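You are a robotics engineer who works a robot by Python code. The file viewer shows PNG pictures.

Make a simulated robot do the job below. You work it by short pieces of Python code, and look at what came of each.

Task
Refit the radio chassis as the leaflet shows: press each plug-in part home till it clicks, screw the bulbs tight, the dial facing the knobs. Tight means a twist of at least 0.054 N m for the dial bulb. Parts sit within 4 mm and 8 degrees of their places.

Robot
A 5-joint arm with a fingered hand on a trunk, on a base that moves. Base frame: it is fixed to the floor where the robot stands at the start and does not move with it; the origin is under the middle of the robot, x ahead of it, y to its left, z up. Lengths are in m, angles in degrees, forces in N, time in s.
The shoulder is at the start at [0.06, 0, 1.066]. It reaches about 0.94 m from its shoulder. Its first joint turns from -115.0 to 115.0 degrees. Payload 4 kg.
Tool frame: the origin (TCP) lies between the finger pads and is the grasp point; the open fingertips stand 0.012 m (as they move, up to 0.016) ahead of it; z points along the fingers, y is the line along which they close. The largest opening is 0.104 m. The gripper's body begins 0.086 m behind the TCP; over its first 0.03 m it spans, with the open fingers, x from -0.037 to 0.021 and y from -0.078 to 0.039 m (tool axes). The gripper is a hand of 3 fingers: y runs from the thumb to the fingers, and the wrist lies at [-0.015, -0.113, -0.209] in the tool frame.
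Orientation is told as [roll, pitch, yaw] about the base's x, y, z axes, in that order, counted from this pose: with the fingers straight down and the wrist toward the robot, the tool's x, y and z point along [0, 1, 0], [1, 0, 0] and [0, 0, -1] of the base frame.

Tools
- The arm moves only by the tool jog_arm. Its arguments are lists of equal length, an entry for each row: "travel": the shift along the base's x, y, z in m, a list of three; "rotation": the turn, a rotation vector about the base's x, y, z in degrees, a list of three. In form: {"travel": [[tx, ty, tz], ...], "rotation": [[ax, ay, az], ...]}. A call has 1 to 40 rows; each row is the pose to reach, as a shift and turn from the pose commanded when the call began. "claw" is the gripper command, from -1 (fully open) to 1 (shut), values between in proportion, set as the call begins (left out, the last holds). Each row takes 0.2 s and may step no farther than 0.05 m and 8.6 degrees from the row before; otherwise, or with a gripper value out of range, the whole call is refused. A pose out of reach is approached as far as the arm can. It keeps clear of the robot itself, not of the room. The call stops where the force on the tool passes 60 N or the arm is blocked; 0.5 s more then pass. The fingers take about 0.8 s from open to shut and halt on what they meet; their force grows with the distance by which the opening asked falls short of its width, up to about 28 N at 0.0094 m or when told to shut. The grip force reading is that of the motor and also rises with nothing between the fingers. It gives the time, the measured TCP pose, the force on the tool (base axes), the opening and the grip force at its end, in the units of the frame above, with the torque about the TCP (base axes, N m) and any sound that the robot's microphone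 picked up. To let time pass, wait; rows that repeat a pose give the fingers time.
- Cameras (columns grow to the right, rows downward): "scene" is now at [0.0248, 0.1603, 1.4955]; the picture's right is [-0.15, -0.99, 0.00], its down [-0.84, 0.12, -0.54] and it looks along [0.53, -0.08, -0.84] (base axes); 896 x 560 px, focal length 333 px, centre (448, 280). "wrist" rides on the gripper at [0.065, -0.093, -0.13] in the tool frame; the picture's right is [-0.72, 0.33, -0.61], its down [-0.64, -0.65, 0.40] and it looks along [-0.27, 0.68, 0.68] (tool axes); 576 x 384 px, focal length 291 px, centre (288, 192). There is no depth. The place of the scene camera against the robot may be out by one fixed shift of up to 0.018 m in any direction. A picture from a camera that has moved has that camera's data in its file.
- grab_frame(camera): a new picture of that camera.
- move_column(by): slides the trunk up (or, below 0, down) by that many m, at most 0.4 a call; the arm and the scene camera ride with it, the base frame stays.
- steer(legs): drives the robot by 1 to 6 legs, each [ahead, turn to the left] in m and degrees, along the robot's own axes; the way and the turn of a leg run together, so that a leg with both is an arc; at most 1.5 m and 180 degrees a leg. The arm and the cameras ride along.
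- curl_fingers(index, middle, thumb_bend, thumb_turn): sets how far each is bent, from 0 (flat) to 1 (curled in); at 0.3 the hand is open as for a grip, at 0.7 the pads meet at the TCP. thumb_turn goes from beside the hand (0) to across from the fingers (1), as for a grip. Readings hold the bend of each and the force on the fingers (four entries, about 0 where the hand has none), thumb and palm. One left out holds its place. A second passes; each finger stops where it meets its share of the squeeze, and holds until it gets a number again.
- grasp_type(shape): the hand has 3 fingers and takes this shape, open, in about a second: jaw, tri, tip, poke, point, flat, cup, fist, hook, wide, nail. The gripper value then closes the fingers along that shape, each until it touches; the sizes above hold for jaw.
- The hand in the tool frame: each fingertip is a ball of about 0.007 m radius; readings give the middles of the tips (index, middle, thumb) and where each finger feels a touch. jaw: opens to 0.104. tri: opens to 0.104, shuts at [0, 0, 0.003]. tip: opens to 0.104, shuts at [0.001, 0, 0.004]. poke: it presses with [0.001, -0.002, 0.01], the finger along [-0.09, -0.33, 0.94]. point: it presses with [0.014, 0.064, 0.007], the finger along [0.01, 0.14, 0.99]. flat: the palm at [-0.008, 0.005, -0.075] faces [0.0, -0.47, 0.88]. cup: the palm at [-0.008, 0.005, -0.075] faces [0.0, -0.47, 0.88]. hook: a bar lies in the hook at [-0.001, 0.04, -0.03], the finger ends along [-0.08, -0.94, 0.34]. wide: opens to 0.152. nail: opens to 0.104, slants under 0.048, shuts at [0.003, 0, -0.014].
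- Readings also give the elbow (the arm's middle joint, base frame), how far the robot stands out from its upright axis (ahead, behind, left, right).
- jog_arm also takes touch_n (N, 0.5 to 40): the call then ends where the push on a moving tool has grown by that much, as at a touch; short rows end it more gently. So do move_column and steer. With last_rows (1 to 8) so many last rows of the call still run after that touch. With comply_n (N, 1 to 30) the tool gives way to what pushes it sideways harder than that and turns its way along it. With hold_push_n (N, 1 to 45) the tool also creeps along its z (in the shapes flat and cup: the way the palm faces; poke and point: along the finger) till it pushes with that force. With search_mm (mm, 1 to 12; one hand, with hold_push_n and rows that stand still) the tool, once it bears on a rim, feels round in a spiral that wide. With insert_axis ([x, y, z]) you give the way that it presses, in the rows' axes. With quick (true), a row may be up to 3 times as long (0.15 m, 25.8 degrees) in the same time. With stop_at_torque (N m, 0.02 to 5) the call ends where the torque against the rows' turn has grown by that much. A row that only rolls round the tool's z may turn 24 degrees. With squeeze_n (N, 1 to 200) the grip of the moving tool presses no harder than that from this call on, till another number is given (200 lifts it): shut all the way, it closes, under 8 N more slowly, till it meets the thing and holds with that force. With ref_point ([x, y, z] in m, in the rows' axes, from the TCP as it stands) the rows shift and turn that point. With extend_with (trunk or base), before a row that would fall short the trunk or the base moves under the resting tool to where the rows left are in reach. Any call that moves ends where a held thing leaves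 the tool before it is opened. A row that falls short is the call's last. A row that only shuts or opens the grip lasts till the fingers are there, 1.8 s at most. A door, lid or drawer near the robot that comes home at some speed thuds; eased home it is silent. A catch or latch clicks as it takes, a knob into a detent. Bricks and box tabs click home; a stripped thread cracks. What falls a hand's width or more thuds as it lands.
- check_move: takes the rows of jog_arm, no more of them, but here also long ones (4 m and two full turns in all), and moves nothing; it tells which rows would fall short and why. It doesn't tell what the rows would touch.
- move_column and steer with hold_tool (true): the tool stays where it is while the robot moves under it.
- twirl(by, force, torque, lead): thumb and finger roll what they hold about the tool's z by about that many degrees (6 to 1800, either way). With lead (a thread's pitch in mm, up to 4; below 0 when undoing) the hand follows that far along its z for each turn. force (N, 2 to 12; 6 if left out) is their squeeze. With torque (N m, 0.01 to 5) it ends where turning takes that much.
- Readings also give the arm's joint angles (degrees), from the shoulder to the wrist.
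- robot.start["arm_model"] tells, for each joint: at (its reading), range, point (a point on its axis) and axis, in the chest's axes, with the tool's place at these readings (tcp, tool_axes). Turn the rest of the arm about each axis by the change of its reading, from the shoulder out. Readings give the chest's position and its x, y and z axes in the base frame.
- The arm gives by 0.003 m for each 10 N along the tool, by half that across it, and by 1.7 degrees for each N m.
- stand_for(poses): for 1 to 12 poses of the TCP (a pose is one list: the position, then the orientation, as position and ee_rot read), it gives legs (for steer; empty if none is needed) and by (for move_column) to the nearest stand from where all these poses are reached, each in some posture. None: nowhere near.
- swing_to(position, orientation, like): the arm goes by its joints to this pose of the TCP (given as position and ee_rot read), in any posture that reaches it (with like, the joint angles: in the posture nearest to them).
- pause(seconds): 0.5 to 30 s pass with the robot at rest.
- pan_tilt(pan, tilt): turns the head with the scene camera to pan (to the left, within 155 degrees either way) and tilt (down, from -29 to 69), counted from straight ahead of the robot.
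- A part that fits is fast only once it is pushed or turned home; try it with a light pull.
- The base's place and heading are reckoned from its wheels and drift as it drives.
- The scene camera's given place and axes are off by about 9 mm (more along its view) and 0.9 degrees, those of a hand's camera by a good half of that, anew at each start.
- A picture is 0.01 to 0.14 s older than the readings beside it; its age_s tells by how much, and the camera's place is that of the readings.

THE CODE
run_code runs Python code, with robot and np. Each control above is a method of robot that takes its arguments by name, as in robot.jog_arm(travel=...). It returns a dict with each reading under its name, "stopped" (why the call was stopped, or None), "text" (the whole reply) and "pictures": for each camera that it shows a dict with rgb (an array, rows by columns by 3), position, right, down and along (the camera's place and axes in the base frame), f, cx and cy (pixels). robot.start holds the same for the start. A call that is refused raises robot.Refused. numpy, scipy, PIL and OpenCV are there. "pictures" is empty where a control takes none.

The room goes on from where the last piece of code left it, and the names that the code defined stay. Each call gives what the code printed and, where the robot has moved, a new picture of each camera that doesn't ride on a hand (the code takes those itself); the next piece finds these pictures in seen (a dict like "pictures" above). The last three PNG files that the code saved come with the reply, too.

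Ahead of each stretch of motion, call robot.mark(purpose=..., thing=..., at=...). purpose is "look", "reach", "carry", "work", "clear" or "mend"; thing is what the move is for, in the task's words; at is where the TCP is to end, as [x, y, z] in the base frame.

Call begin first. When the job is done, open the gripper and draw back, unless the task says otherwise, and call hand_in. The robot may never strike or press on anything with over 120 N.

Request:
begin()

```text
The code runs in /workdir/runs/start0.
time_s: 0.0
position: [0.1217, 0.2846, 0.6151]
ee_rot: [-2.4, 57.2, -104.5]
force: [-1.1, 0.6, -0.4]
wrist_torque: [-0.02, 0.04, -0.01]
width: 0.1034
grip_force: 0.0
shape: jaw
bend: [0.3, 0.3, 0.3, 0.97]
finger forces: [0.1, 0.0, 0.0, 0.1, 0.1, 0.0]
fingertips: [[0.0065, 0.0587, 0.0035], [-0.0115, 0.0594, 0.004], [-0.0002, -0.0587, 0.0027]]
joint angles: [98.9, 142.7, 0.0, 141.6, 0.0, -84.0, 3.8]
elbow: [0.0327, -0.1751, 0.7698]
trunk travel left (down, up): [-0.579, 0.411]
robot x, y, heading: [0.0015, 0.0011, 0.2]
stands out: [0.286, 0.286, 0.328, 0.326]
chest position: [0.0, 0.0004, 1.0661]
chest axes: [[1.0, 0.0, 0.0], [0.0, 1.0, -0.0001], [0.0, 0.0001, 1.0]]
head pan, tilt: [-8.5, 57.7]
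at 0 s; pictures: scene
```

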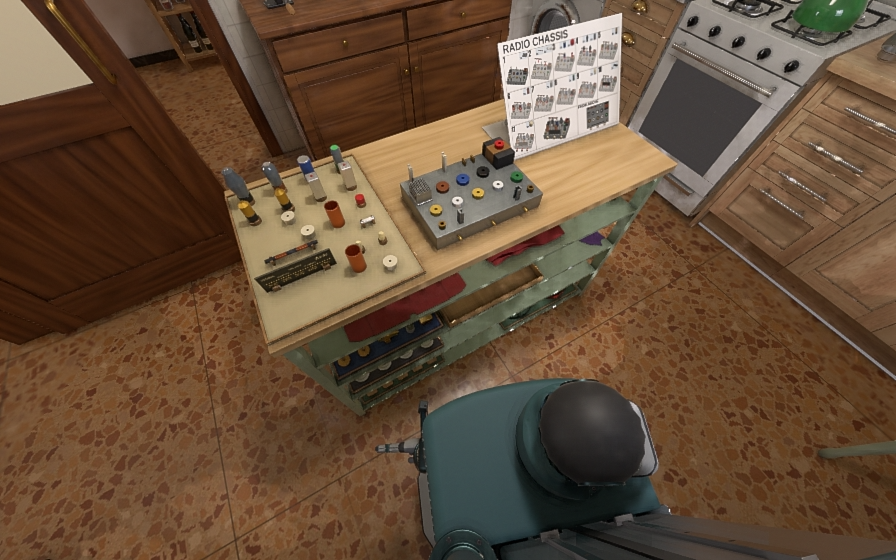

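```python
from PIL import Image
import cv2, json
s=robot.start
for k,v in s.items():
    if k not in('pictures','text'): print(k,v)
p=s['pictures']['scene']
print({k:v for k,v in p.items() if k!='rgb'})
def crop(pic,x0,y0,x1,y1,sc,name):
    rgb=pic['rgb'] if isinstance(pic,dict) else pic
    im=Image.fromarray(rgb[y0:y1,x0:x1]).resize((int((x1-x0)*sc),int((y1-y0)*sc)),Image.LANCZOS)
    im.save(name)
crop(p,485,5,635,165,6,'a.png')
crop(p,210,130,430,330,5,'b.png')
crop(p,390,125,560,260,6,'c.png')
```

```text
stopped None
time_s 0.0
position [0.1217, 0.2846, 0.6151]
ee_rot [-2.4, 57.2, -104.5]
force [-1.1, 0.6, -0.4]
wrist_torque [-0.02, 0.04, -0.01]
width 0.1034
grip_force 0.0
shape jaw
bend [0.3, 0.3, 0.3, 0.97]
finger forces [0.1, 0.0, 0.0, 0.1, 0.1, 0.0]
fingertips [[0.0065, 0.0587, 0.0035], [-0.0115, 0.0594, 0.004], [-0.0002, -0.0587, 0.0027]]
joint angles [98.9, 142.7, 0.0, 141.6, 0.0, -84.0, 3.8]
elbow [0.0327, -0.1751, 0.7698]
trunk travel left (down, up) [-0.579, 0.411]
robot x, y, heading [0.0015, 0.0011, 0.2]
stands out [0.286, 0.286, 0.328, 0.326]
chest position [0.0, 0.0004, 1.0661]
chest axes [[1.0, 0.0, 0.0], [0.0, 1.0, -0.0001], [0.0, 0.0001, 1.0]]
head pan, tilt [-8.5, 57.7]
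arm_model {'at': [98.94, 142.68, 0.0, 141.58, 0.0, -83.95, 3.78], 'range': [[-112.0, 112.0], [-18.0, 155.0], [0.0, 0.0], [2.0, 147.0], [0.0, 0.0], [-115.0, 115.0], [-172.0, 172.0]], 'point': [[0.06, -0.0001, -0.0999], [0.06, -0.0001, 0.0001], [0.0504, -0.061, -0.0809], [0.0327, -0.174, -0.2925], [0.0512, -0.0562, -0.3007], [0.0875, 0.1747, -0.2413], [0.0913, 0.1987, -0.307]], 'axis': [[0.0, 0.0001, -1.0], [0.9878, -0.1554, 0.0], [0.0, 0.0, 0.0], [0.9878, -0.1554, 0.0], [0.0, 0.0, 0.0], [0.9878, -0.1554, 0.0], [0.0539, 0.3429, -0.9378]], 'slides': [False, False, False, False, False, False, False], 'tcp': [0.1224, 0.2844, -0.4502], 'tool_axes': [[0.9761, -0.2162, -0.0229], [-0.1358, -0.5237, -0.841], [0.1698, 0.824, -0.5405]]}
{'position': array([0.0248, 0.1603, 1.4955]), 'right': array([-1.475e-01, -9.891e-01,  1.000e-04]), 'down': array([-0.8356,  0.1246, -0.535 ]), 'along': array([ 0.5292, -0.079 , -0.8448]), 'f': 332.6, 'cx': 448.0, 'cy': 280.0, 'age_s': 0.041}
at 0 s; pictures: a.png, b.png, c.png
```

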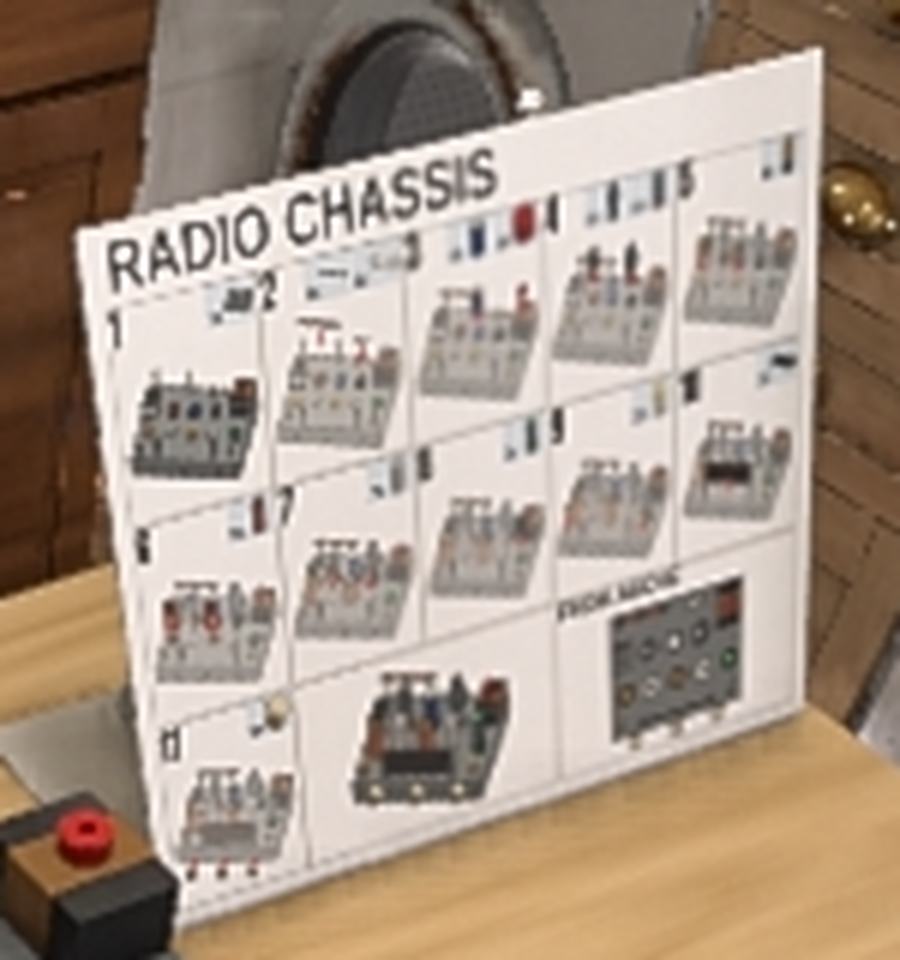

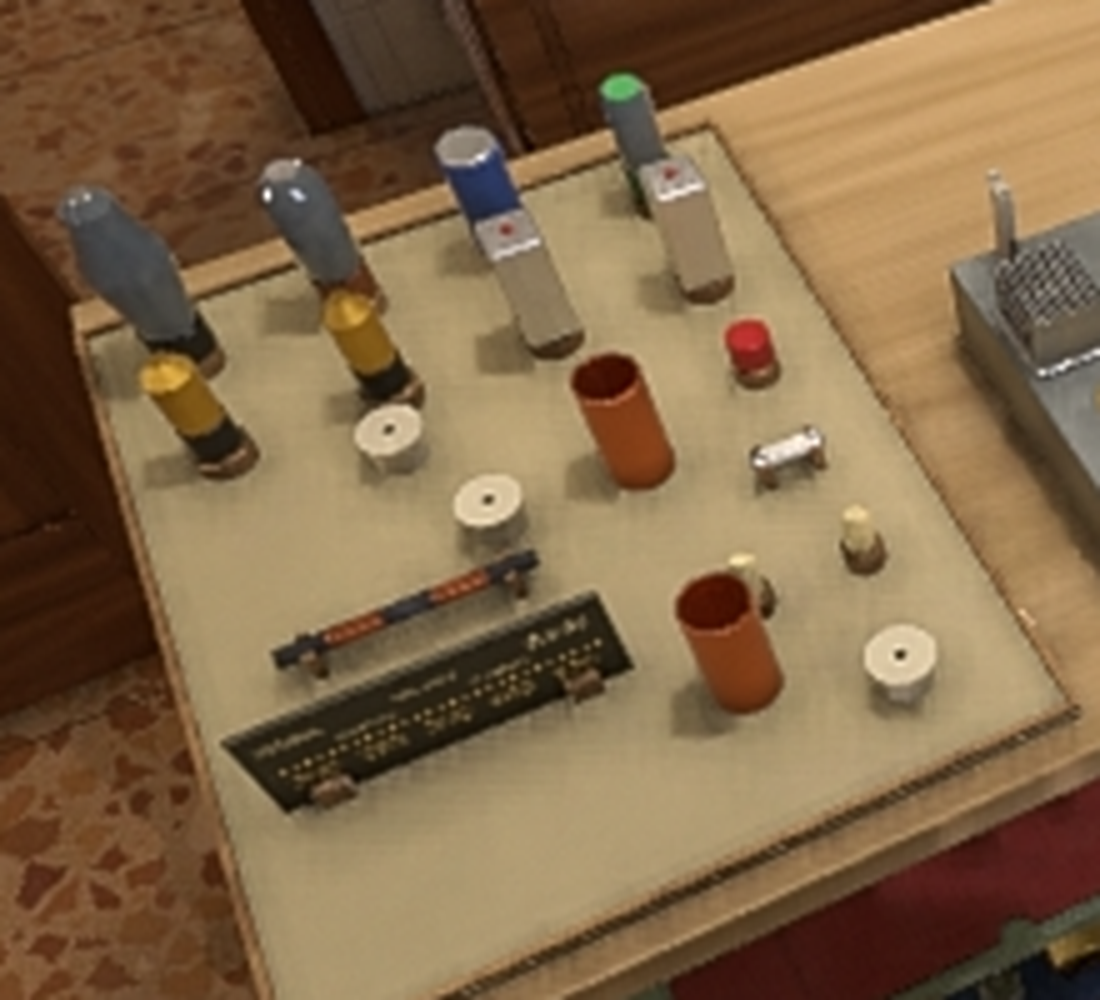

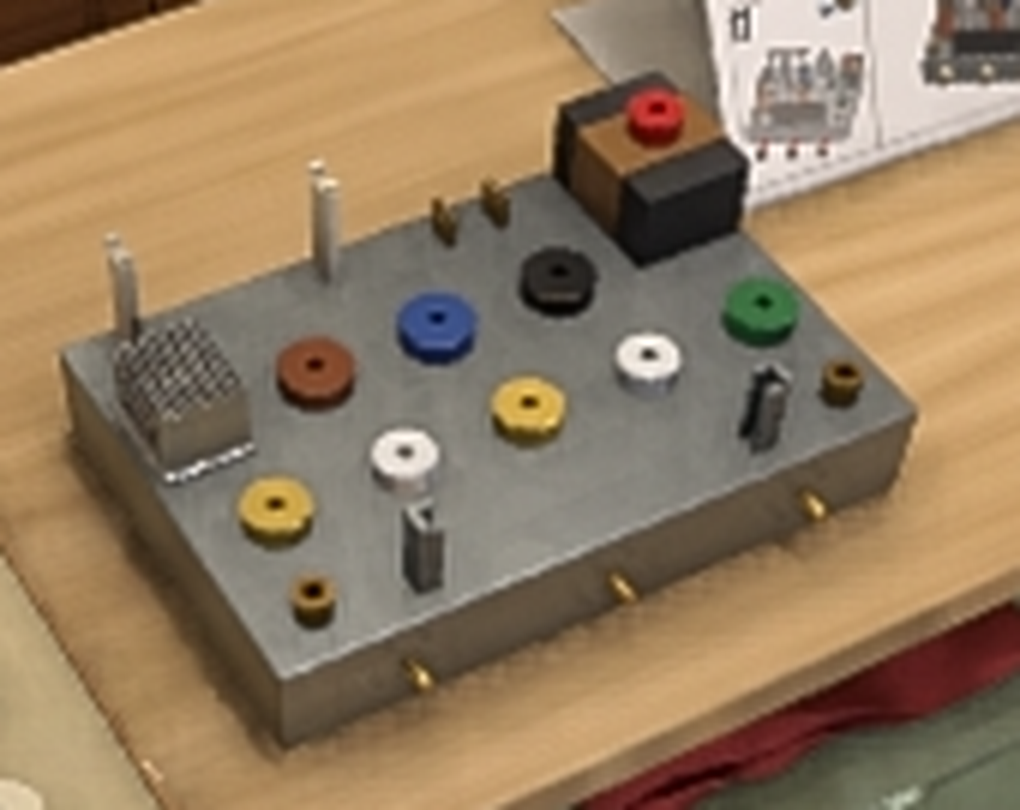

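```python
from scipy.spatial.transform import Rotation as Rot
from scipy.optimize import least_squares
np.set_printoptions(precision=4,suppress=True,linewidth=160)
P0=robot.start['pictures']['scene']
def ray(p,u,v):
    d=p['along']+p['right']*(u-p['cx'])/p['f']+p['down']*(v-p['cy'])/p['f']
    return d/np.linalg.norm(d)
def onz(p,u,v,z):
    d=ray(p,u,v); return p['position']+d*(z-p['position'][2])/d[2]
def proj(p,X):
    d=np.asarray(X,float)-p['position']
    z=d@p['along']
    return np.stack([p['cx']+p['f']*(d@p['right'])/z,p['cy']+p['f']*(d@p['down'])/z],-1)
for z in(0.75,0.8,0.85,0.9):
    print(z,[onz(P0,u,v,z)[:2] for u,v in[(272,352),(677,165),(224,191)]])
print(onz(P0,360,413,0),onz(P0,580,297,0))
w=robot.grab_frame(camera='wrist')
print(w['text'])
Image.fromarray(w['pictures']['wrist']['rgb']).save('a.png')
crop(P0,250,250,560,430,4,'b.png')
crop(P0,540,130,720,320,5,'c.png')
```

```text
0.75 [array([0.3557, 0.5261]), array([ 0.8345, -0.7472]), array([0.9301, 0.7487])]
0.8 [array([0.3335, 0.5016]), array([ 0.7802, -0.6863]), array([0.8694, 0.7092])]
0.85 [array([0.3113, 0.477 ]), array([ 0.7259, -0.6254]), array([0.8087, 0.6697])]
0.9 [array([0.2891, 0.4525]), array([ 0.6716, -0.5646]), array([0.748 , 0.6303])]
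[0.3554 0.4887 0.    ] [ 0.7587 -0.6374  0.    ]
taken
at 0 s; pictures: a.png, b.png, c.png
```

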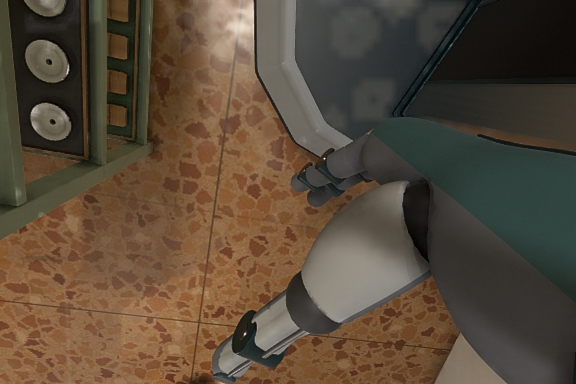

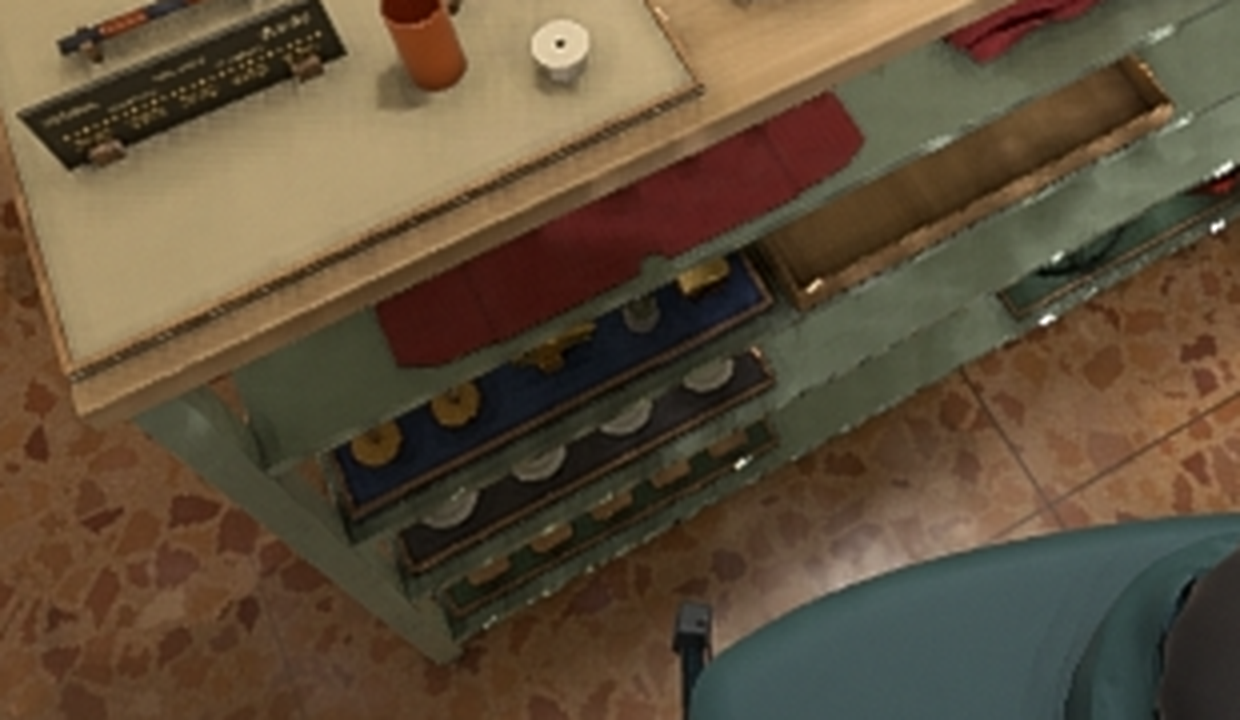

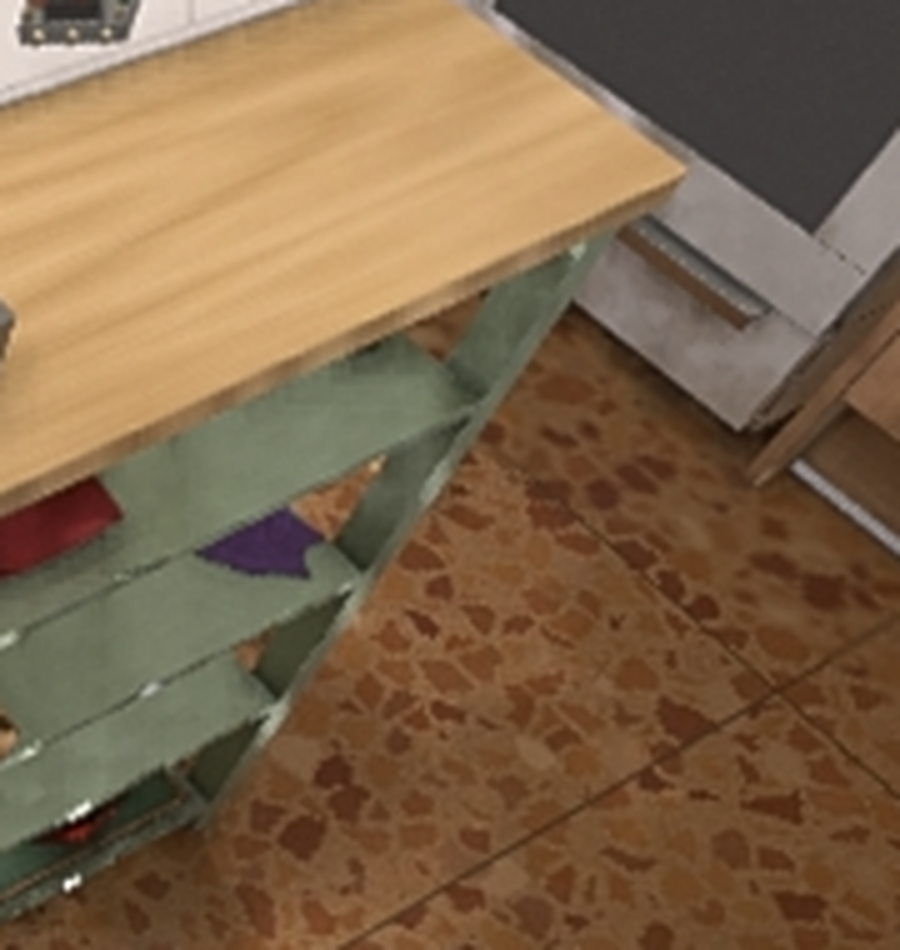

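```python
TH=np.radians(20.6)
eU=np.array([np.cos(TH),np.sin(TH),0]); eV=np.array([-np.sin(TH),np.cos(TH),0])
def plan(p,z,u0,u1,v0,v1,res,name,grid=0.05,eU=eU,eV=eV):
    us=np.arange(u1,u0,-res); vs=np.arange(v1,v0,-res)
    X=us[:,None,None]*eU+vs[None,:,None]*eV+np.array([0,0,z])
    uv=proj(p,X).astype(np.float32)
    im=cv2.remap(p['rgb'],uv[...,0]-0.5,uv[...,1]-0.5,cv2.INTER_CUBIC)
    im=np.ascontiguousarray(im)
    if grid:
        for u in np.arange(np.ceil(u0/grid)*grid,u1,grid):
            r=int((u1-u)/res); cv2.line(im,(0,r),(12,r),(255,255,0),1); cv2.putText(im,'%.2f'%u,(14,r+4),0,0.4,(255,255,0),1)
        for v in np.arange(np.ceil(v0/grid)*grid,v1,grid):
            c=int((v1-v)/res); cv2.line(im,(c,0),(c,12),(255,255,0),1); cv2.putText(im,'%.2f'%v,(c-14,24),0,0.4,(255,255,0),1)
    Image.fromarray(im).save(name); return im
plan(P0,0.80,0.4,1.15,-1.0,0.45,0.001,'a.png')
src=np.float32([[485+77/6,5+228/6],[485+822/6,5+46/6],[485+803/6,5+708/6],[485+165/6,5+935/6]])-0.5
M=cv2.getPerspectiveTransform(src,np.float32([[0,0],[1200,0],[1200,900],[0,900]]))
fr=[robot.grab_frame(camera='scene')['pictures']['scene']['rgb'].astype(float) for i in range(6)]
avg=np.mean(fr,0).astype(np.uint8)
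print(np.std(fr,0).mean())
Image.fromarray(cv2.warpPerspective(avg,M,(1200,900),flags=cv2.INTER_LANCZOS4)).save('b.png')
```

```text
0.6632481693347398
at 0 s; pictures: a.png, b.png
```

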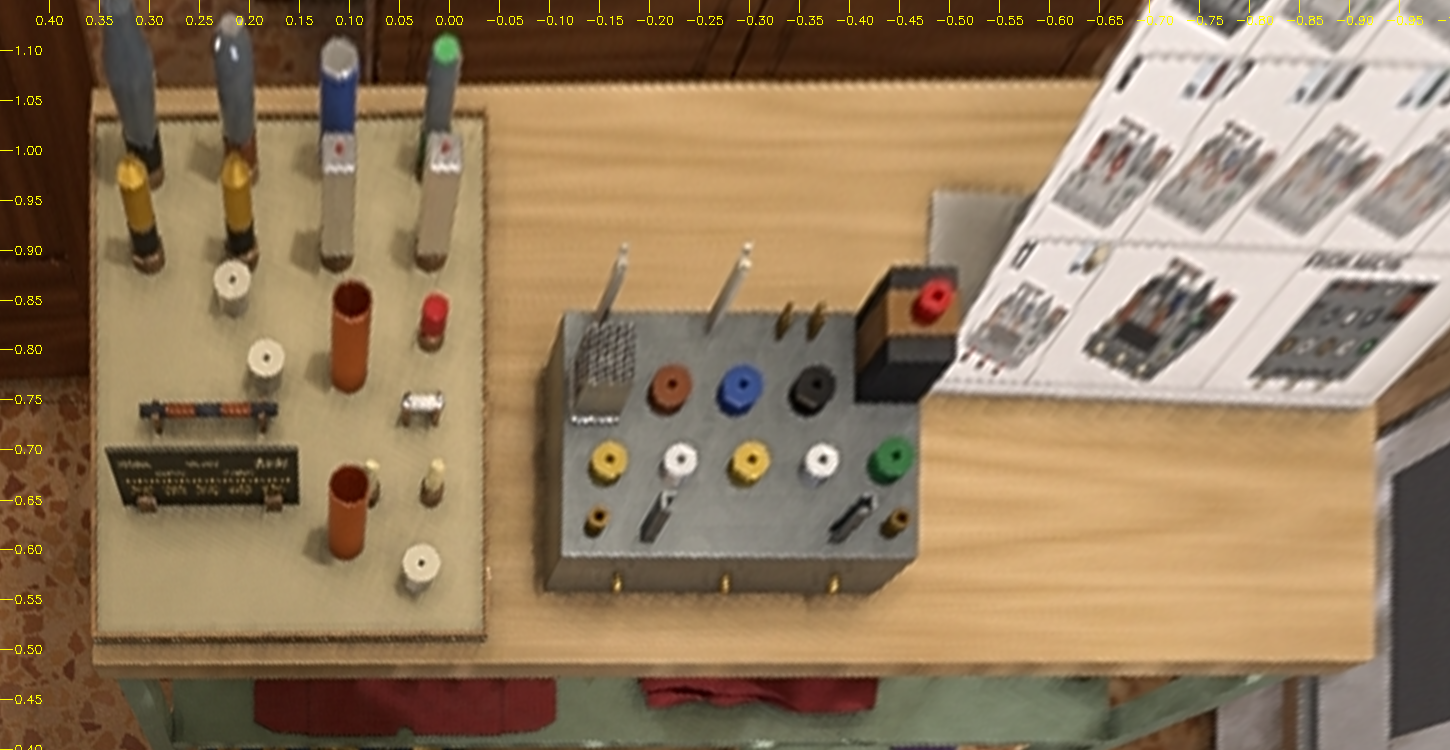

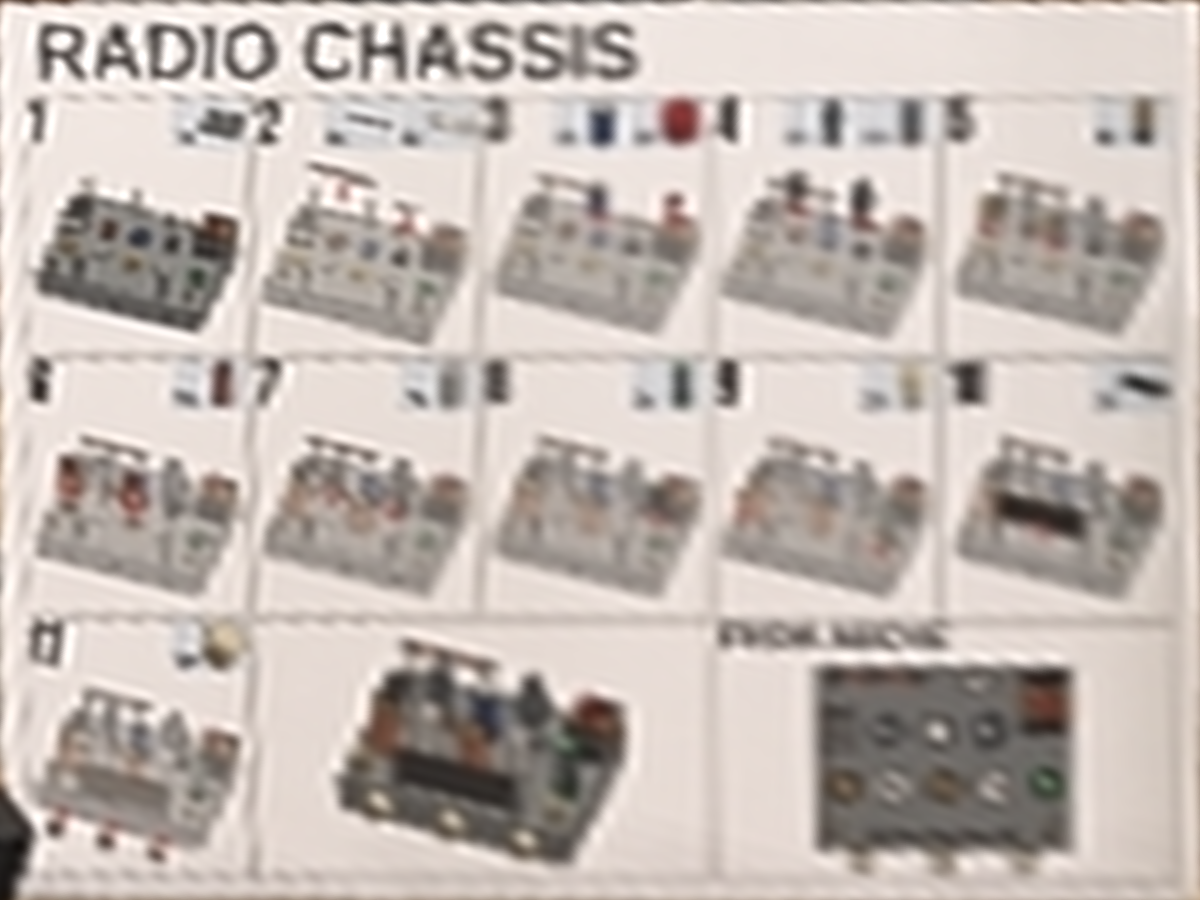

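```python
import time
AM=robot.start['arm_model']
R0=np.array([[0,1,0],[1,0,0],[0,0,-1.]]).T
def e2R(e): return Rot.from_euler('xyz',e,degrees=True).as_matrix()@R0
def R2e(R): return Rot.from_matrix(R@R0.T).as_euler('xyz',degrees=True)
print(e2R(robot.start['ee_rot']).T)
JI=[0,1,3,5,6]
def orth(R):
    u,s,vt=np.linalg.svd(R); return u@vt
def fk_chest(q7,pts=False):
    R=np.eye(3); t=np.zeros(3); out=[]
    for j in JI:
        a=np.array(AM['axis'][j]); a=a/np.linalg.norm(a); p=np.array(AM['point'][j])
        out.append((R@p+t,R@a))
        Rj=Rot.from_rotvec(a*np.radians(q7[j]-AM['at'][j])).as_matrix()
        t=R@(p-Rj@p)+t; R=R@Rj
    P=R@np.array(AM['tcp'])+t; Rt=R@orth(np.array(AM['tool_axes']).T)
    return (P,Rt,out) if pts else (P,Rt)
P,Rt,o=fk_chest([0]*7,True); print(P,Rt.T); 
for a in o: print(a)
print('roll axis in tool',Rt.T@o[4][1],Rt.T@(o[4][0]-P),'wrist',Rt.T@(o[3][0]-P))
def vpose(az,r,z,sh=np.array([0.06,0])):
    a=np.radians(az); y=np.array([np.cos(a),np.sin(a),0]); x=np.array([-np.sin(a),np.cos(a),0])
    P=np.array([sh[0],sh[1],z])+r*y+0.015*x
    return list(np.round(P,4))+[0,0,az]
for az in(90,100,110,-90,0):
    for r in(0.4,0.5,0.65,0.78,0.8):
        o=robot.stand_for(poses=[[float(x) for x in vpose(az,r,z)] for z in (0.85,0.95)])
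        print(az,r,o['text'].replace('\n',' | ')[:200])
pw=w['pictures']['wrist']
print({k:v for k,v in pw.items() if k!='rgb'})
for z in(0.15,0.2,0.25,0.3):
    print(z,[onz(pw,u,v,z)[:2] for u,v in[(254,0),(257,80),(290,140),(320,160)]])
```

```text
[[ 0.9761 -0.2161 -0.0227]
 [-0.1356 -0.5245 -0.8406]
 [ 0.1697  0.8236 -0.5412]]
[0.0953 0.0149 0.9296] [[-0.0001  1.      0.0001]
 [-0.7987 -0.0001  0.6018]
 [ 0.6018 -0.0001  0.7987]]
(array([ 0.06  , -0.0001, -0.0999]), array([ 0.    ,  0.0001, -1.    ]))
(array([ 0.06  , -0.0001,  0.0001]), array([0.    , 1.    , 0.0001]))
(array([ 0.0974, -0.0001,  0.3395]), array([0.    , 1.    , 0.0001]))
(array([ 0.06  , -0.0002,  0.6942]), array([0.    , 1.    , 0.0001]))
(array([ 0.06  , -0.0002,  0.7643]), array([-0.0001, -0.0002,  1.    ]))
roll axis in tool [-0.      0.6018  0.7986] [-0.0151 -0.0713 -0.1533] wrist [-0.0151 -0.1135 -0.2092]
90 0.4 legs: [] | by: 0.0
90 0.5 legs: [] | by: 0.0
90 0.65 legs: [] | by: 0.0
90 0.78 legs: [[0.0, -90.0], [-0.15, 0.0], [0.0, 90.0]] | by: 0.0
90 0.8 legs: [[0.0, -90.0], [-0.15, 0.0], [0.0, 90.0]] | by: 0.0
100 0.4 legs: [] | by: 0.0
100 0.5 legs: [] | by: 0.0
100 0.65 legs: [] | by: 0.0
100 0.78 legs: [[0.0, -90.0], [-0.075, 0.0], [0.0, 120.0]] | by: 0.0
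100 0.8 legs: [[0.0, -78.7], [-0.3824, 0.0], [0.0, 78.7]] | by: 0.0
110 0.4 legs: [[0.0, 15.0]] | by: 0.0
110 0.5 legs: [[0.0, 15.0]] | by: 0.0
110 0.65 legs: [[0.0, 15.0]] | by: 0.0
110 0.78 legs: [[0.0, -71.6], [-0.2372, 0.0], [0.0, 86.6]] | by: 0.0
110 0.8 legs: [[0.0, -71.6], [-0.2372, 0.0], [0.0, 86.6]] | by: 0.0
-90 0.4 legs: [] | by: 0.0
-90 0.5 legs: [] | by: 0.0
-90 0.65 legs: [] | by: 0.0
-90 0.78 legs: [[0.0, -90.0], [0.15, 0.0], [0.0, 90.0]] | by: 0.0
-90 0.8 legs: [[0.0, -90.0], [0.15, 0.0], [0.0, 90.0]] | by: 0.0
0 0.4 legs: [] | by: 0.0
0 0.5 legs: [] | by: 0.0
0 0.65 legs: [] | by: 0.0
0 0.78 legs: [[0.15, 0.0]] | by: 0.0
0 0.8 legs: [[0.15, 0.0]] | by: 0.0
{'position': array([0.1758, 0.2124, 0.7628]), 'right': array([-0.8505, -0.5208,  0.0737]), 'down': array([-0.4682,  0.8134,  0.3453]), 'along': array([-0.2397,  0.2592, -0.9356]), 'f': 291.0, 'cx': 288.0, 'cy': 192.0, 'age_s': 0.049}
0.15 [array([0.2639, 0.0991]), array([0.1935, 0.2133]), array([0.0763, 0.2802]), array([-0.003 ,  0.2838])]
0.2 [array([0.2568, 0.1084]), array([0.1921, 0.2132]), array([0.0844, 0.2747]), array([0.0116, 0.278 ])]
0.25 [array([0.2496, 0.1176]), array([0.1906, 0.2132]), array([0.0925, 0.2691]), array([0.0262, 0.2721])]
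0.3 [array([0.2424, 0.1269]), array([0.1892, 0.2131]), array([0.1006, 0.2636]), array([0.0407, 0.2663])]
at 0 s; pictures: scene
```

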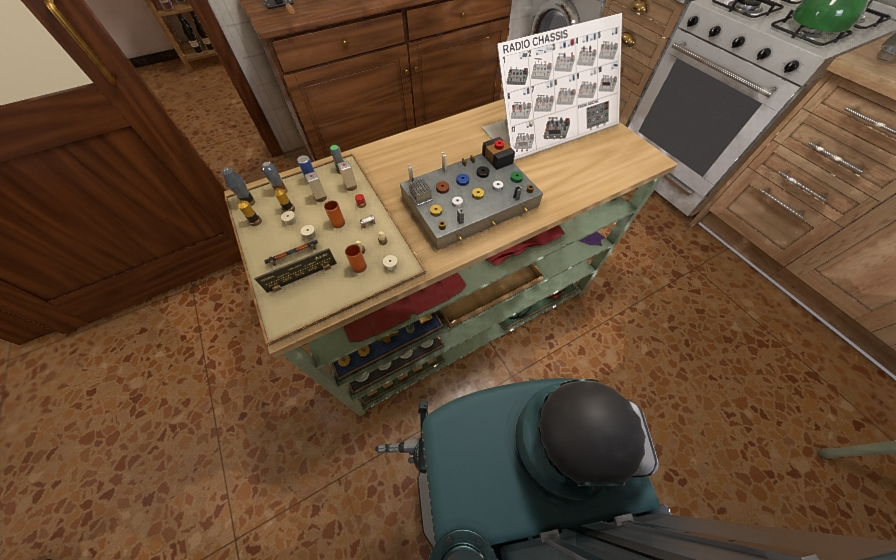

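```python
QLO=np.array([-112,-18,0,2,0,-115,-172.]);QHI=np.array([112,155,0,147,0,115,172.])
def ik_chest(P,R,q0,wr=0.3):
    def f(x):
        q=np.zeros(7); q[JI]=x; p,r=fk_chest(q)
        return np.r_[p-P,wr*Rot.from_matrix(r@R.T).as_rotvec()]
    s=least_squares(f,np.array(q0,float)[JI],bounds=(QLO[JI],QHI[JI]))
    q=np.zeros(7); q[JI]=s.x
    return q,np.linalg.norm(s.fun[:3]),np.degrees(np.linalg.norm(s.fun[3:])/wr)
S=robot.start
Pc=np.array(S['position']); Rc=e2R(S['ee_rot'])
for az,r,z in[(0,0.70,0.9),(0,0.74,0.9),(0,0.77,0.9),(0,0.79,0.9),(0,0.805,0.9),(90,0.4,1.05),(90,0.3,0.9),(-30,0.45,1.05)]:
    v=vpose(az,r,z); P=np.array(v[:3]); R=e2R(v[3:])
    q,e1,e2=ik_chest(P-np.array(S['chest position']),R,[-az,40,0,70,0,30,0])
    o=robot.check_move(travel=[(P-Pc).tolist()],rotation=[Rot.from_matrix(R@Rc.T).as_rotvec(degrees=True).tolist()])
    print(az,r,z,q.round(1),round(e1,4),round(e2,2),'\n   ',o['text'].replace('\n',' | ')[:600])
    print('    ',robot.stand_for(poses=[[float(x) for x in v]])['text'].replace('\n',' | '))
```

```text
0 0.7 0.9 [ 0.  46.1  0.  77.5  0.  19.4 -0. ] 0.0 0.02 
    would fall short: row 1 (row 1: the arm can't take that pose from this posture; short by 0.726 m and 110.0 degrees; another posture of the arm reaches the last pose; with extend_with the robot looks for a place from which the rows are in reach) | fingertips at the last pose, as now bent (base frame): [[0.819, 0.021, 0.897], [0.82, 0.004, 0.896], [0.702, 0.015, 0.898]]
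     legs: [[0.075, 0.0]] | by: 0.0
0 0.74 0.9 [ 0.  53.3  0.  64.1  0.  25.6 -0. ] 0.0 0.02 
    would fall short: row 1 (row 1: the arm can't take that pose from this posture; short by 0.761 m and 111.0 degrees; another posture of the arm reaches the last pose; with extend_with the robot looks for a place from which the rows are in reach) | fingertips at the last pose, as now bent (base frame): [[0.859, 0.021, 0.897], [0.86, 0.004, 0.896], [0.742, 0.015, 0.898]]
     legs: [[0.075, 0.0]] | by: 0.0
0 0.77 0.9 [ 0.  60.   0.  51.4  0.  31.6 -0. ] 0.0 0.01 
    would fall short: row 1 (row 1: the arm can't take that pose from this posture; short by 0.788 m and 110.0 degrees; another posture of the arm reaches the last pose; with extend_with the robot looks for a place from which the rows are in reach) | fingertips at the last pose, as now bent (base frame): [[0.889, 0.021, 0.897], [0.89, 0.004, 0.896], [0.772, 0.015, 0.898]]
     legs: [[0.15, 0.0]] | by: 0.0
0 0.79 0.9 [ 0.  65.9  0.  40.   0.  37.1 -0. ] 0.0 0.01 
    would fall short: row 1 (row 1: the arm can't take that pose from this posture; short by 0.805 m and 110.0 degrees; another posture of the arm reaches the last pose; with extend_with the robot looks for a place from which the rows are in reach) | fingertips at the last pose, as now bent (base frame): [[0.909, 0.021, 0.897], [0.91, 0.004, 0.896], [0.792, 0.015, 0.898]]
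     legs: [[0.15, 0.0]] | by: 0.0
0 0.805 0.9 [ 0.  72.9  0.  26.4  0.  43.6 -0. ] 0.0 0.01 
    would fall short: row 1 (row 1: the arm can't take that pose from this posture; short by 0.818 m and 110.0 degrees; another posture of the arm reaches the last pose; with extend_with the robot looks for a place from which the rows are in reach) | fingertips at the last pose, as now bent (base frame): [[0.924, 0.021, 0.897], [0.925, 0.004, 0.896], [0.807, 0.015, 0.898]]
     legs: [[0.15, 0.0]] | by: 0.0
90 0.4 1.05 [-90.  -12.9   0.  133.1   0.   22.8  -0. ] 0.0 0.01 
    would fall short: row 1 (row 1: the arm would meet the robot's body; short by 0.443 m and 164.0 degrees; another posture of the arm reaches the last pose; with extend_with the robot looks for a place from which the rows are in reach) | fingertips at the last pose, as now bent (base frame): [[0.04, 0.458, 1.047], [0.057, 0.459, 1.046], [0.046, 0.341, 1.048]]
     legs: [] | by: 0.0
90 0.3 0.9 [-90.1  -1.2   0.  147.    0.    4.5  -0.4] 0.0483 7.29 
    would fall short: row 1 (row 1: the arm would meet the robot's body; short by 0.283 m and 162.0 degrees; the last pose is in reach with the trunk moved by 0.35 m; with extend_with the robot looks for a place from which the rows are in reach) | fingertips at the last pose, as now bent (base frame): [[0.04, 0.358, 0.897], [0.057, 0.359, 0.896], [0.046, 0.241, 0.898]]
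     legs: [[0.0, -90.0], [0.075, 0.0], [0.0, 90.0]] | by: -0.1
-30 0.45 1.05 [ 30.   -4.2   0.  124.8   0.   22.4  -0. ] 0.0 0.02 
    would fall short: row 1 (row 1: the arm would meet the robot's body; short by 0.723 m and 88.0 degrees; another posture of the arm reaches the last pose; with extend_with the robot looks for a place from which the rows are in reach) | fingertips at the last pose, as now bent (base frame): [[0.511, -0.236, 1.047], [0.503, -0.251, 1.046], [0.407, -0.183, 1.048]]
     legs: [] | by: 0.0
at 0 s; pictures: scene
```

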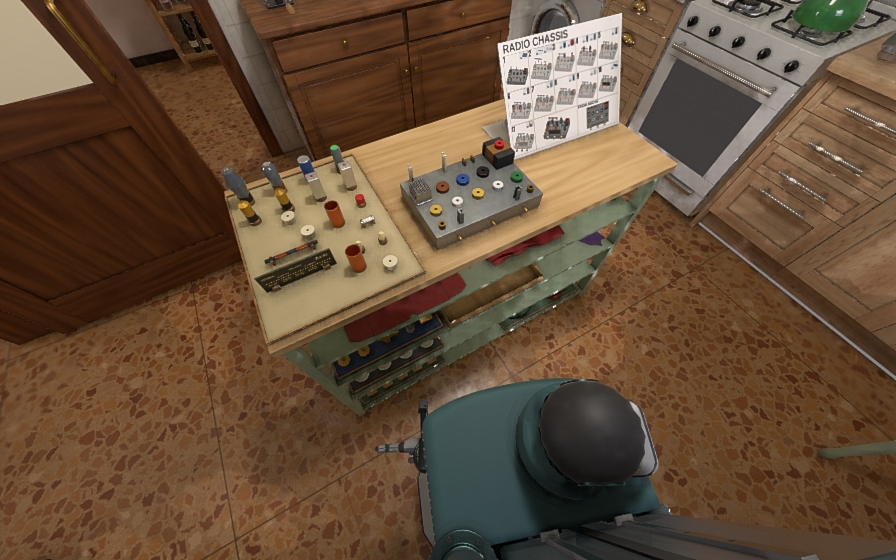

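```python
def UV(X): X=np.asarray(X); return np.array([X@eU,X@eV,X[2]])
def XY(u,v,z): return u*eU+v*eV+np.array([0,0,z])
# leaflet
BL=onz(P0,485+165/6,5+935/6,0.803); BR=onz(P0,485+803/6,5+708/6,0.803)
def f(x):
    e=(BR-BL)/np.linalg.norm(BR-BL); n=np.cross([0,0,1],e)
    d=n*x[0]+np.array([0,0,x[1]])
    return np.r_[proj(P0,BL+d)-[485+77/6,5+228/6],proj(P0,BR+d)-[485+822/6,5+46/6]]
s_=least_squares(f,[0.05,0.3]); print(UV(BL),UV(BR),s_.x,s_.fun)
e=(BR-BL)/np.linalg.norm(BR-BL); dL=np.cross([0,0,1],e)*s_.x[0]+np.array([0,0,s_.x[1]])
LEAF=np.array([BL,BR,BR+dL,BL+dL])
# nominal wrist camera in the tool frame
Rt=e2R(S['ee_rot']); CW_p=Rt.T@(pw['position']-np.array(S['position'])); CW_R=orth(Rt.T@np.array([pw['right'],pw['down'],pw['along']]).T)
print(CW_p,CW_R.T)
def wcam(P,R,cp=None,cR=None):
    cp=CW_p if cp is None else cp; cR=CW_R if cR is None else cR
    A=R@cR
    return dict(position=P+R@cp,right=A[:,0],down=A[:,1],along=A[:,2],f=291.,cx=288.,cy=192.)
def fk_world(q,bx,by,bh,cz=1.066):
    P,R=fk_chest(q); Rz=Rot.from_euler('z',bh,degrees=True).as_matrix()
    return Rz@P+np.array([bx,by,cz]),Rz@R
def sim(c):
    im=pw['rgb'].copy()//2
    def poly(X,col):
        d=(np.array(X)-c['position'])@c['along']
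        if (d>0.02).all(): cv2.polylines(im,[proj(c,np.array(X)).astype(np.int32)],True,col,2)
    poly(LEAF,(255,255,255))
    poly([XY(.56,-.095,.85),XY(.785,-.095,.85),XY(.785,-.425,.85),XY(.56,-.425,.85)],(0,255,255))
    for u0,u1 in((.56,.76),(.76,1.02)):
        poly([XY(u0,.33,.81),XY(u1,.33,.81),XY(u1,0,.81),XY(u0,0,.81)],(255,255,0))
    return im
def qv(az,r,z):
    v=vpose(az,r,z); return ik_chest(np.array(v[:3])-[0,0,1.066],e2R(v[3:]),[-az,40,0,70,0,30,0])[0]
ims=[]
for r,z in((0.55,1.10),(0.65,1.12)):
    q=qv(-90,r,z); row=[]
    for a in(0,28,52):
        h0=38; Ra=0.22/(2*np.sin(np.radians(26)))
        u=Ra*(np.sin(np.radians(h0+a))-np.sin(np.radians(h0))); v=-Ra*(np.cos(np.radians(h0+a))-np.cos(np.radians(h0)))
        B=XY(u,v,0); P,R=fk_world(q,B[0],B[1],20.6+h0+a); print(r,z,a,UV(P))
        row.append(sim(wcam(P,R)))
    ims.append(np.hstack(row))
Image.fromarray(np.vstack(ims)).save('a.png')
```

```text
[ 0.7559 -0.4702  0.803 ] [ 0.742  -0.9144  0.803 ] [0.1547 0.2734] [-0.1971  0.3674  0.1156 -0.3658]
[ 0.0651 -0.0936 -0.1302] [[-0.7193  0.3266 -0.6131]
 [-0.6406 -0.6533  0.4035]
 [-0.2688  0.683   0.6791]]
0.55 1.1 0 [ 0.3977 -0.3872  1.1   ]
0.55 1.1 28 [ 0.6077 -0.0595  1.1   ]
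0.55 1.1 52 [0.6464 0.2727 1.1   ]
0.65 1.12 0 [ 0.4593 -0.466   1.12  ]
0.65 1.12 28 [ 0.6991 -0.1002  1.12  ]
0.65 1.12 52 [0.7464 0.2727 1.12  ]
at 0 s; pictures: a.png
```

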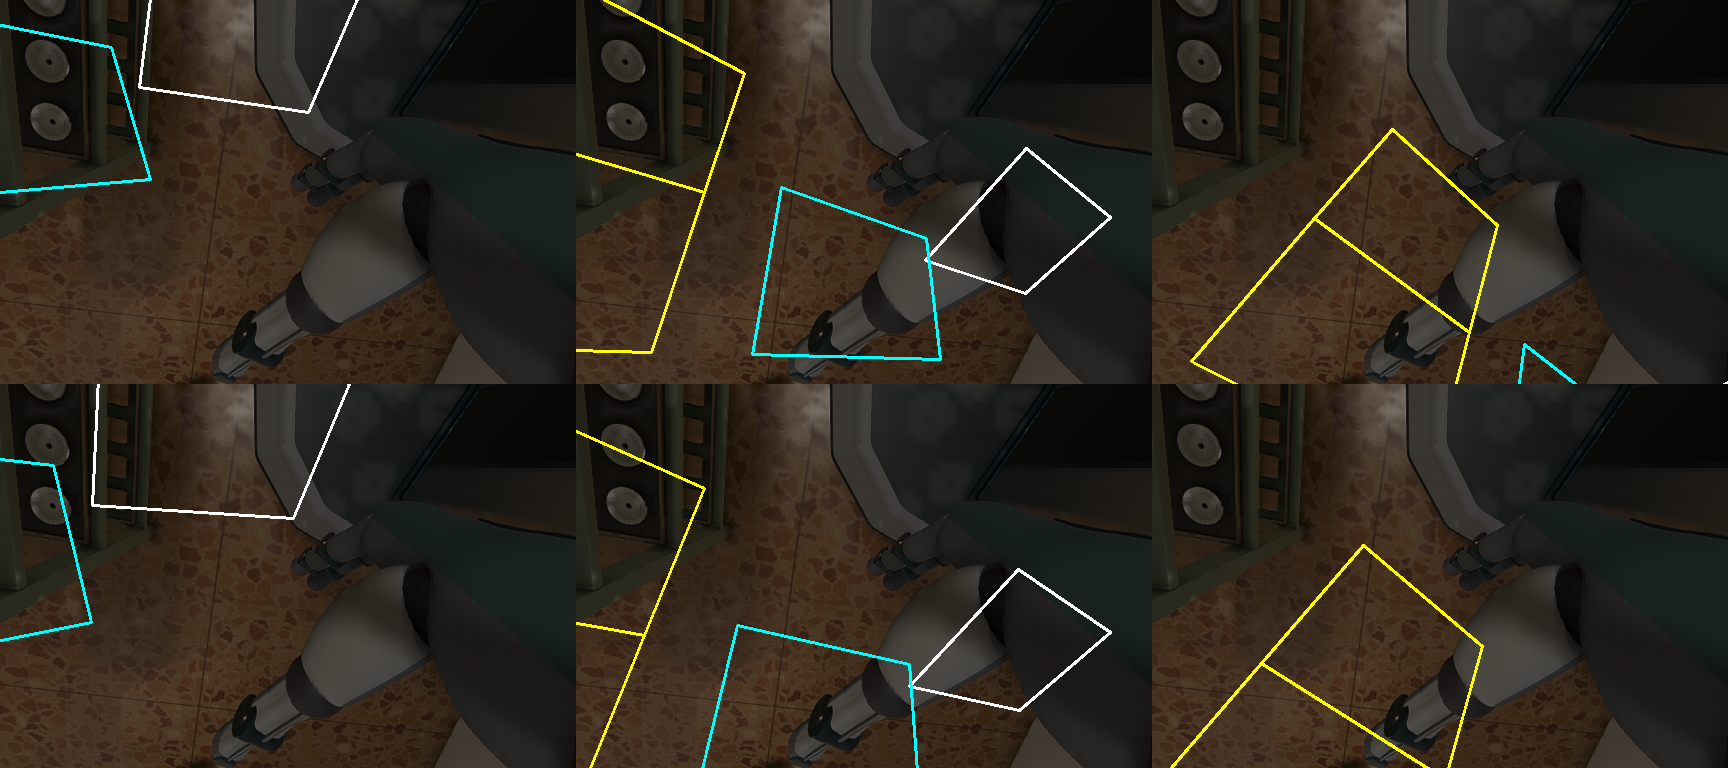

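```python
def ppose(az,r,z,pitch):
    v=vpose(az,r,z); return np.array(v[:3]),e2R([0,-pitch,az])
ims=[]
for r,z,pt in((0.70,1.13,20),(0.75,1.10,28)):
    P,R=ppose(-90,r,z,pt); q=ik_chest(P-[0,0,1.066],R,[90,40,0,70,0,30,0])[0]; print(q); row=[]
    for h in(30,38,46):
        P,R=fk_world(q,0,0,20.6+h); print(UV(P)); row.append(sim(wcam(P,R)))
    ims.append(np.hstack(row))
Image.fromarray(np.vstack(ims)).save('a.png')
def resample(Ps,Rs,step=0.045,astep=7.5,ease=True):
    d=[0]
    for i in range(1,len(Ps)):
        d.append(d[-1]+max(np.linalg.norm(Ps[i]-Ps[i-1])/step,np.degrees((Rot.from_matrix(Rs[i]@Rs[i-1].T)).magnitude())/astep))
    d=np.array(d); n=max(1,int(np.ceil(d[-1]-1e-6)))
    return d,n
P,R=ppose(-90,0.75,1.10,28); q1=ik_chest(P-[0,0,1.066],R,[90,40,0,70,0,30,0])[0]
q0=np.array(S['joint angles'])
ts=np.linspace(0,1,400); path=[fk_world(q0+(q1-q0)*t,0,0.0004,0) for t in ts]
d,n=resample([p[0] for p in path],[p[1] for p in path],0.047); print(n)
idx=[int(np.argmin(abs(d-x))) for x in np.linspace(0,d[-1],n+1)[1:]]
tr=[(path[i][0]-path[0][0]).tolist() for i in idx]; ro=[Rot.from_matrix(path[i][1]@path[0][1].T).as_rotvec(degrees=True).tolist() for i in idx]
print(np.array([path[i][0] for i in idx])[::3])
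print(robot.check_move(travel=tr,rotation=ro)['text'])
```

```text
[90.0085 24.0634  0.     83.7481  0.     15.1867 -0.0102]
[ 0.415  -0.5687  1.13  ]
[ 0.4901 -0.5054  1.13  ]
[ 0.5556 -0.4323  1.13  ]
[90.008  31.705   0.     81.2117  0.      2.0815 -0.009 ]
[ 0.44  -0.612  1.1  ]
[ 0.5209 -0.5448  1.1   ]
[ 0.5916 -0.467   1.1   ]
32
[[ 0.1157  0.2544  0.5815]
 [ 0.0966  0.1463  0.4987]
 [ 0.0788  0.0164  0.4471]
 [ 0.0646 -0.1207  0.4306]
 [ 0.0546 -0.2575  0.4474]
 [ 0.0489 -0.3888  0.4957]
 [ 0.0475 -0.5038  0.5701]
 [ 0.0499 -0.6029  0.6702]
 [ 0.0554 -0.6782  0.7883]
 [ 0.0631 -0.727   0.9179]
 [ 0.0719 -0.7485  1.0526]]
every row is in reach
fingertips at the last pose, as now bent (base frame): [[0.081, -0.803, 1.124], [0.064, -0.804, 1.124], [0.075, -0.699, 1.07]]
at 0 s; pictures: scene, a.png
```

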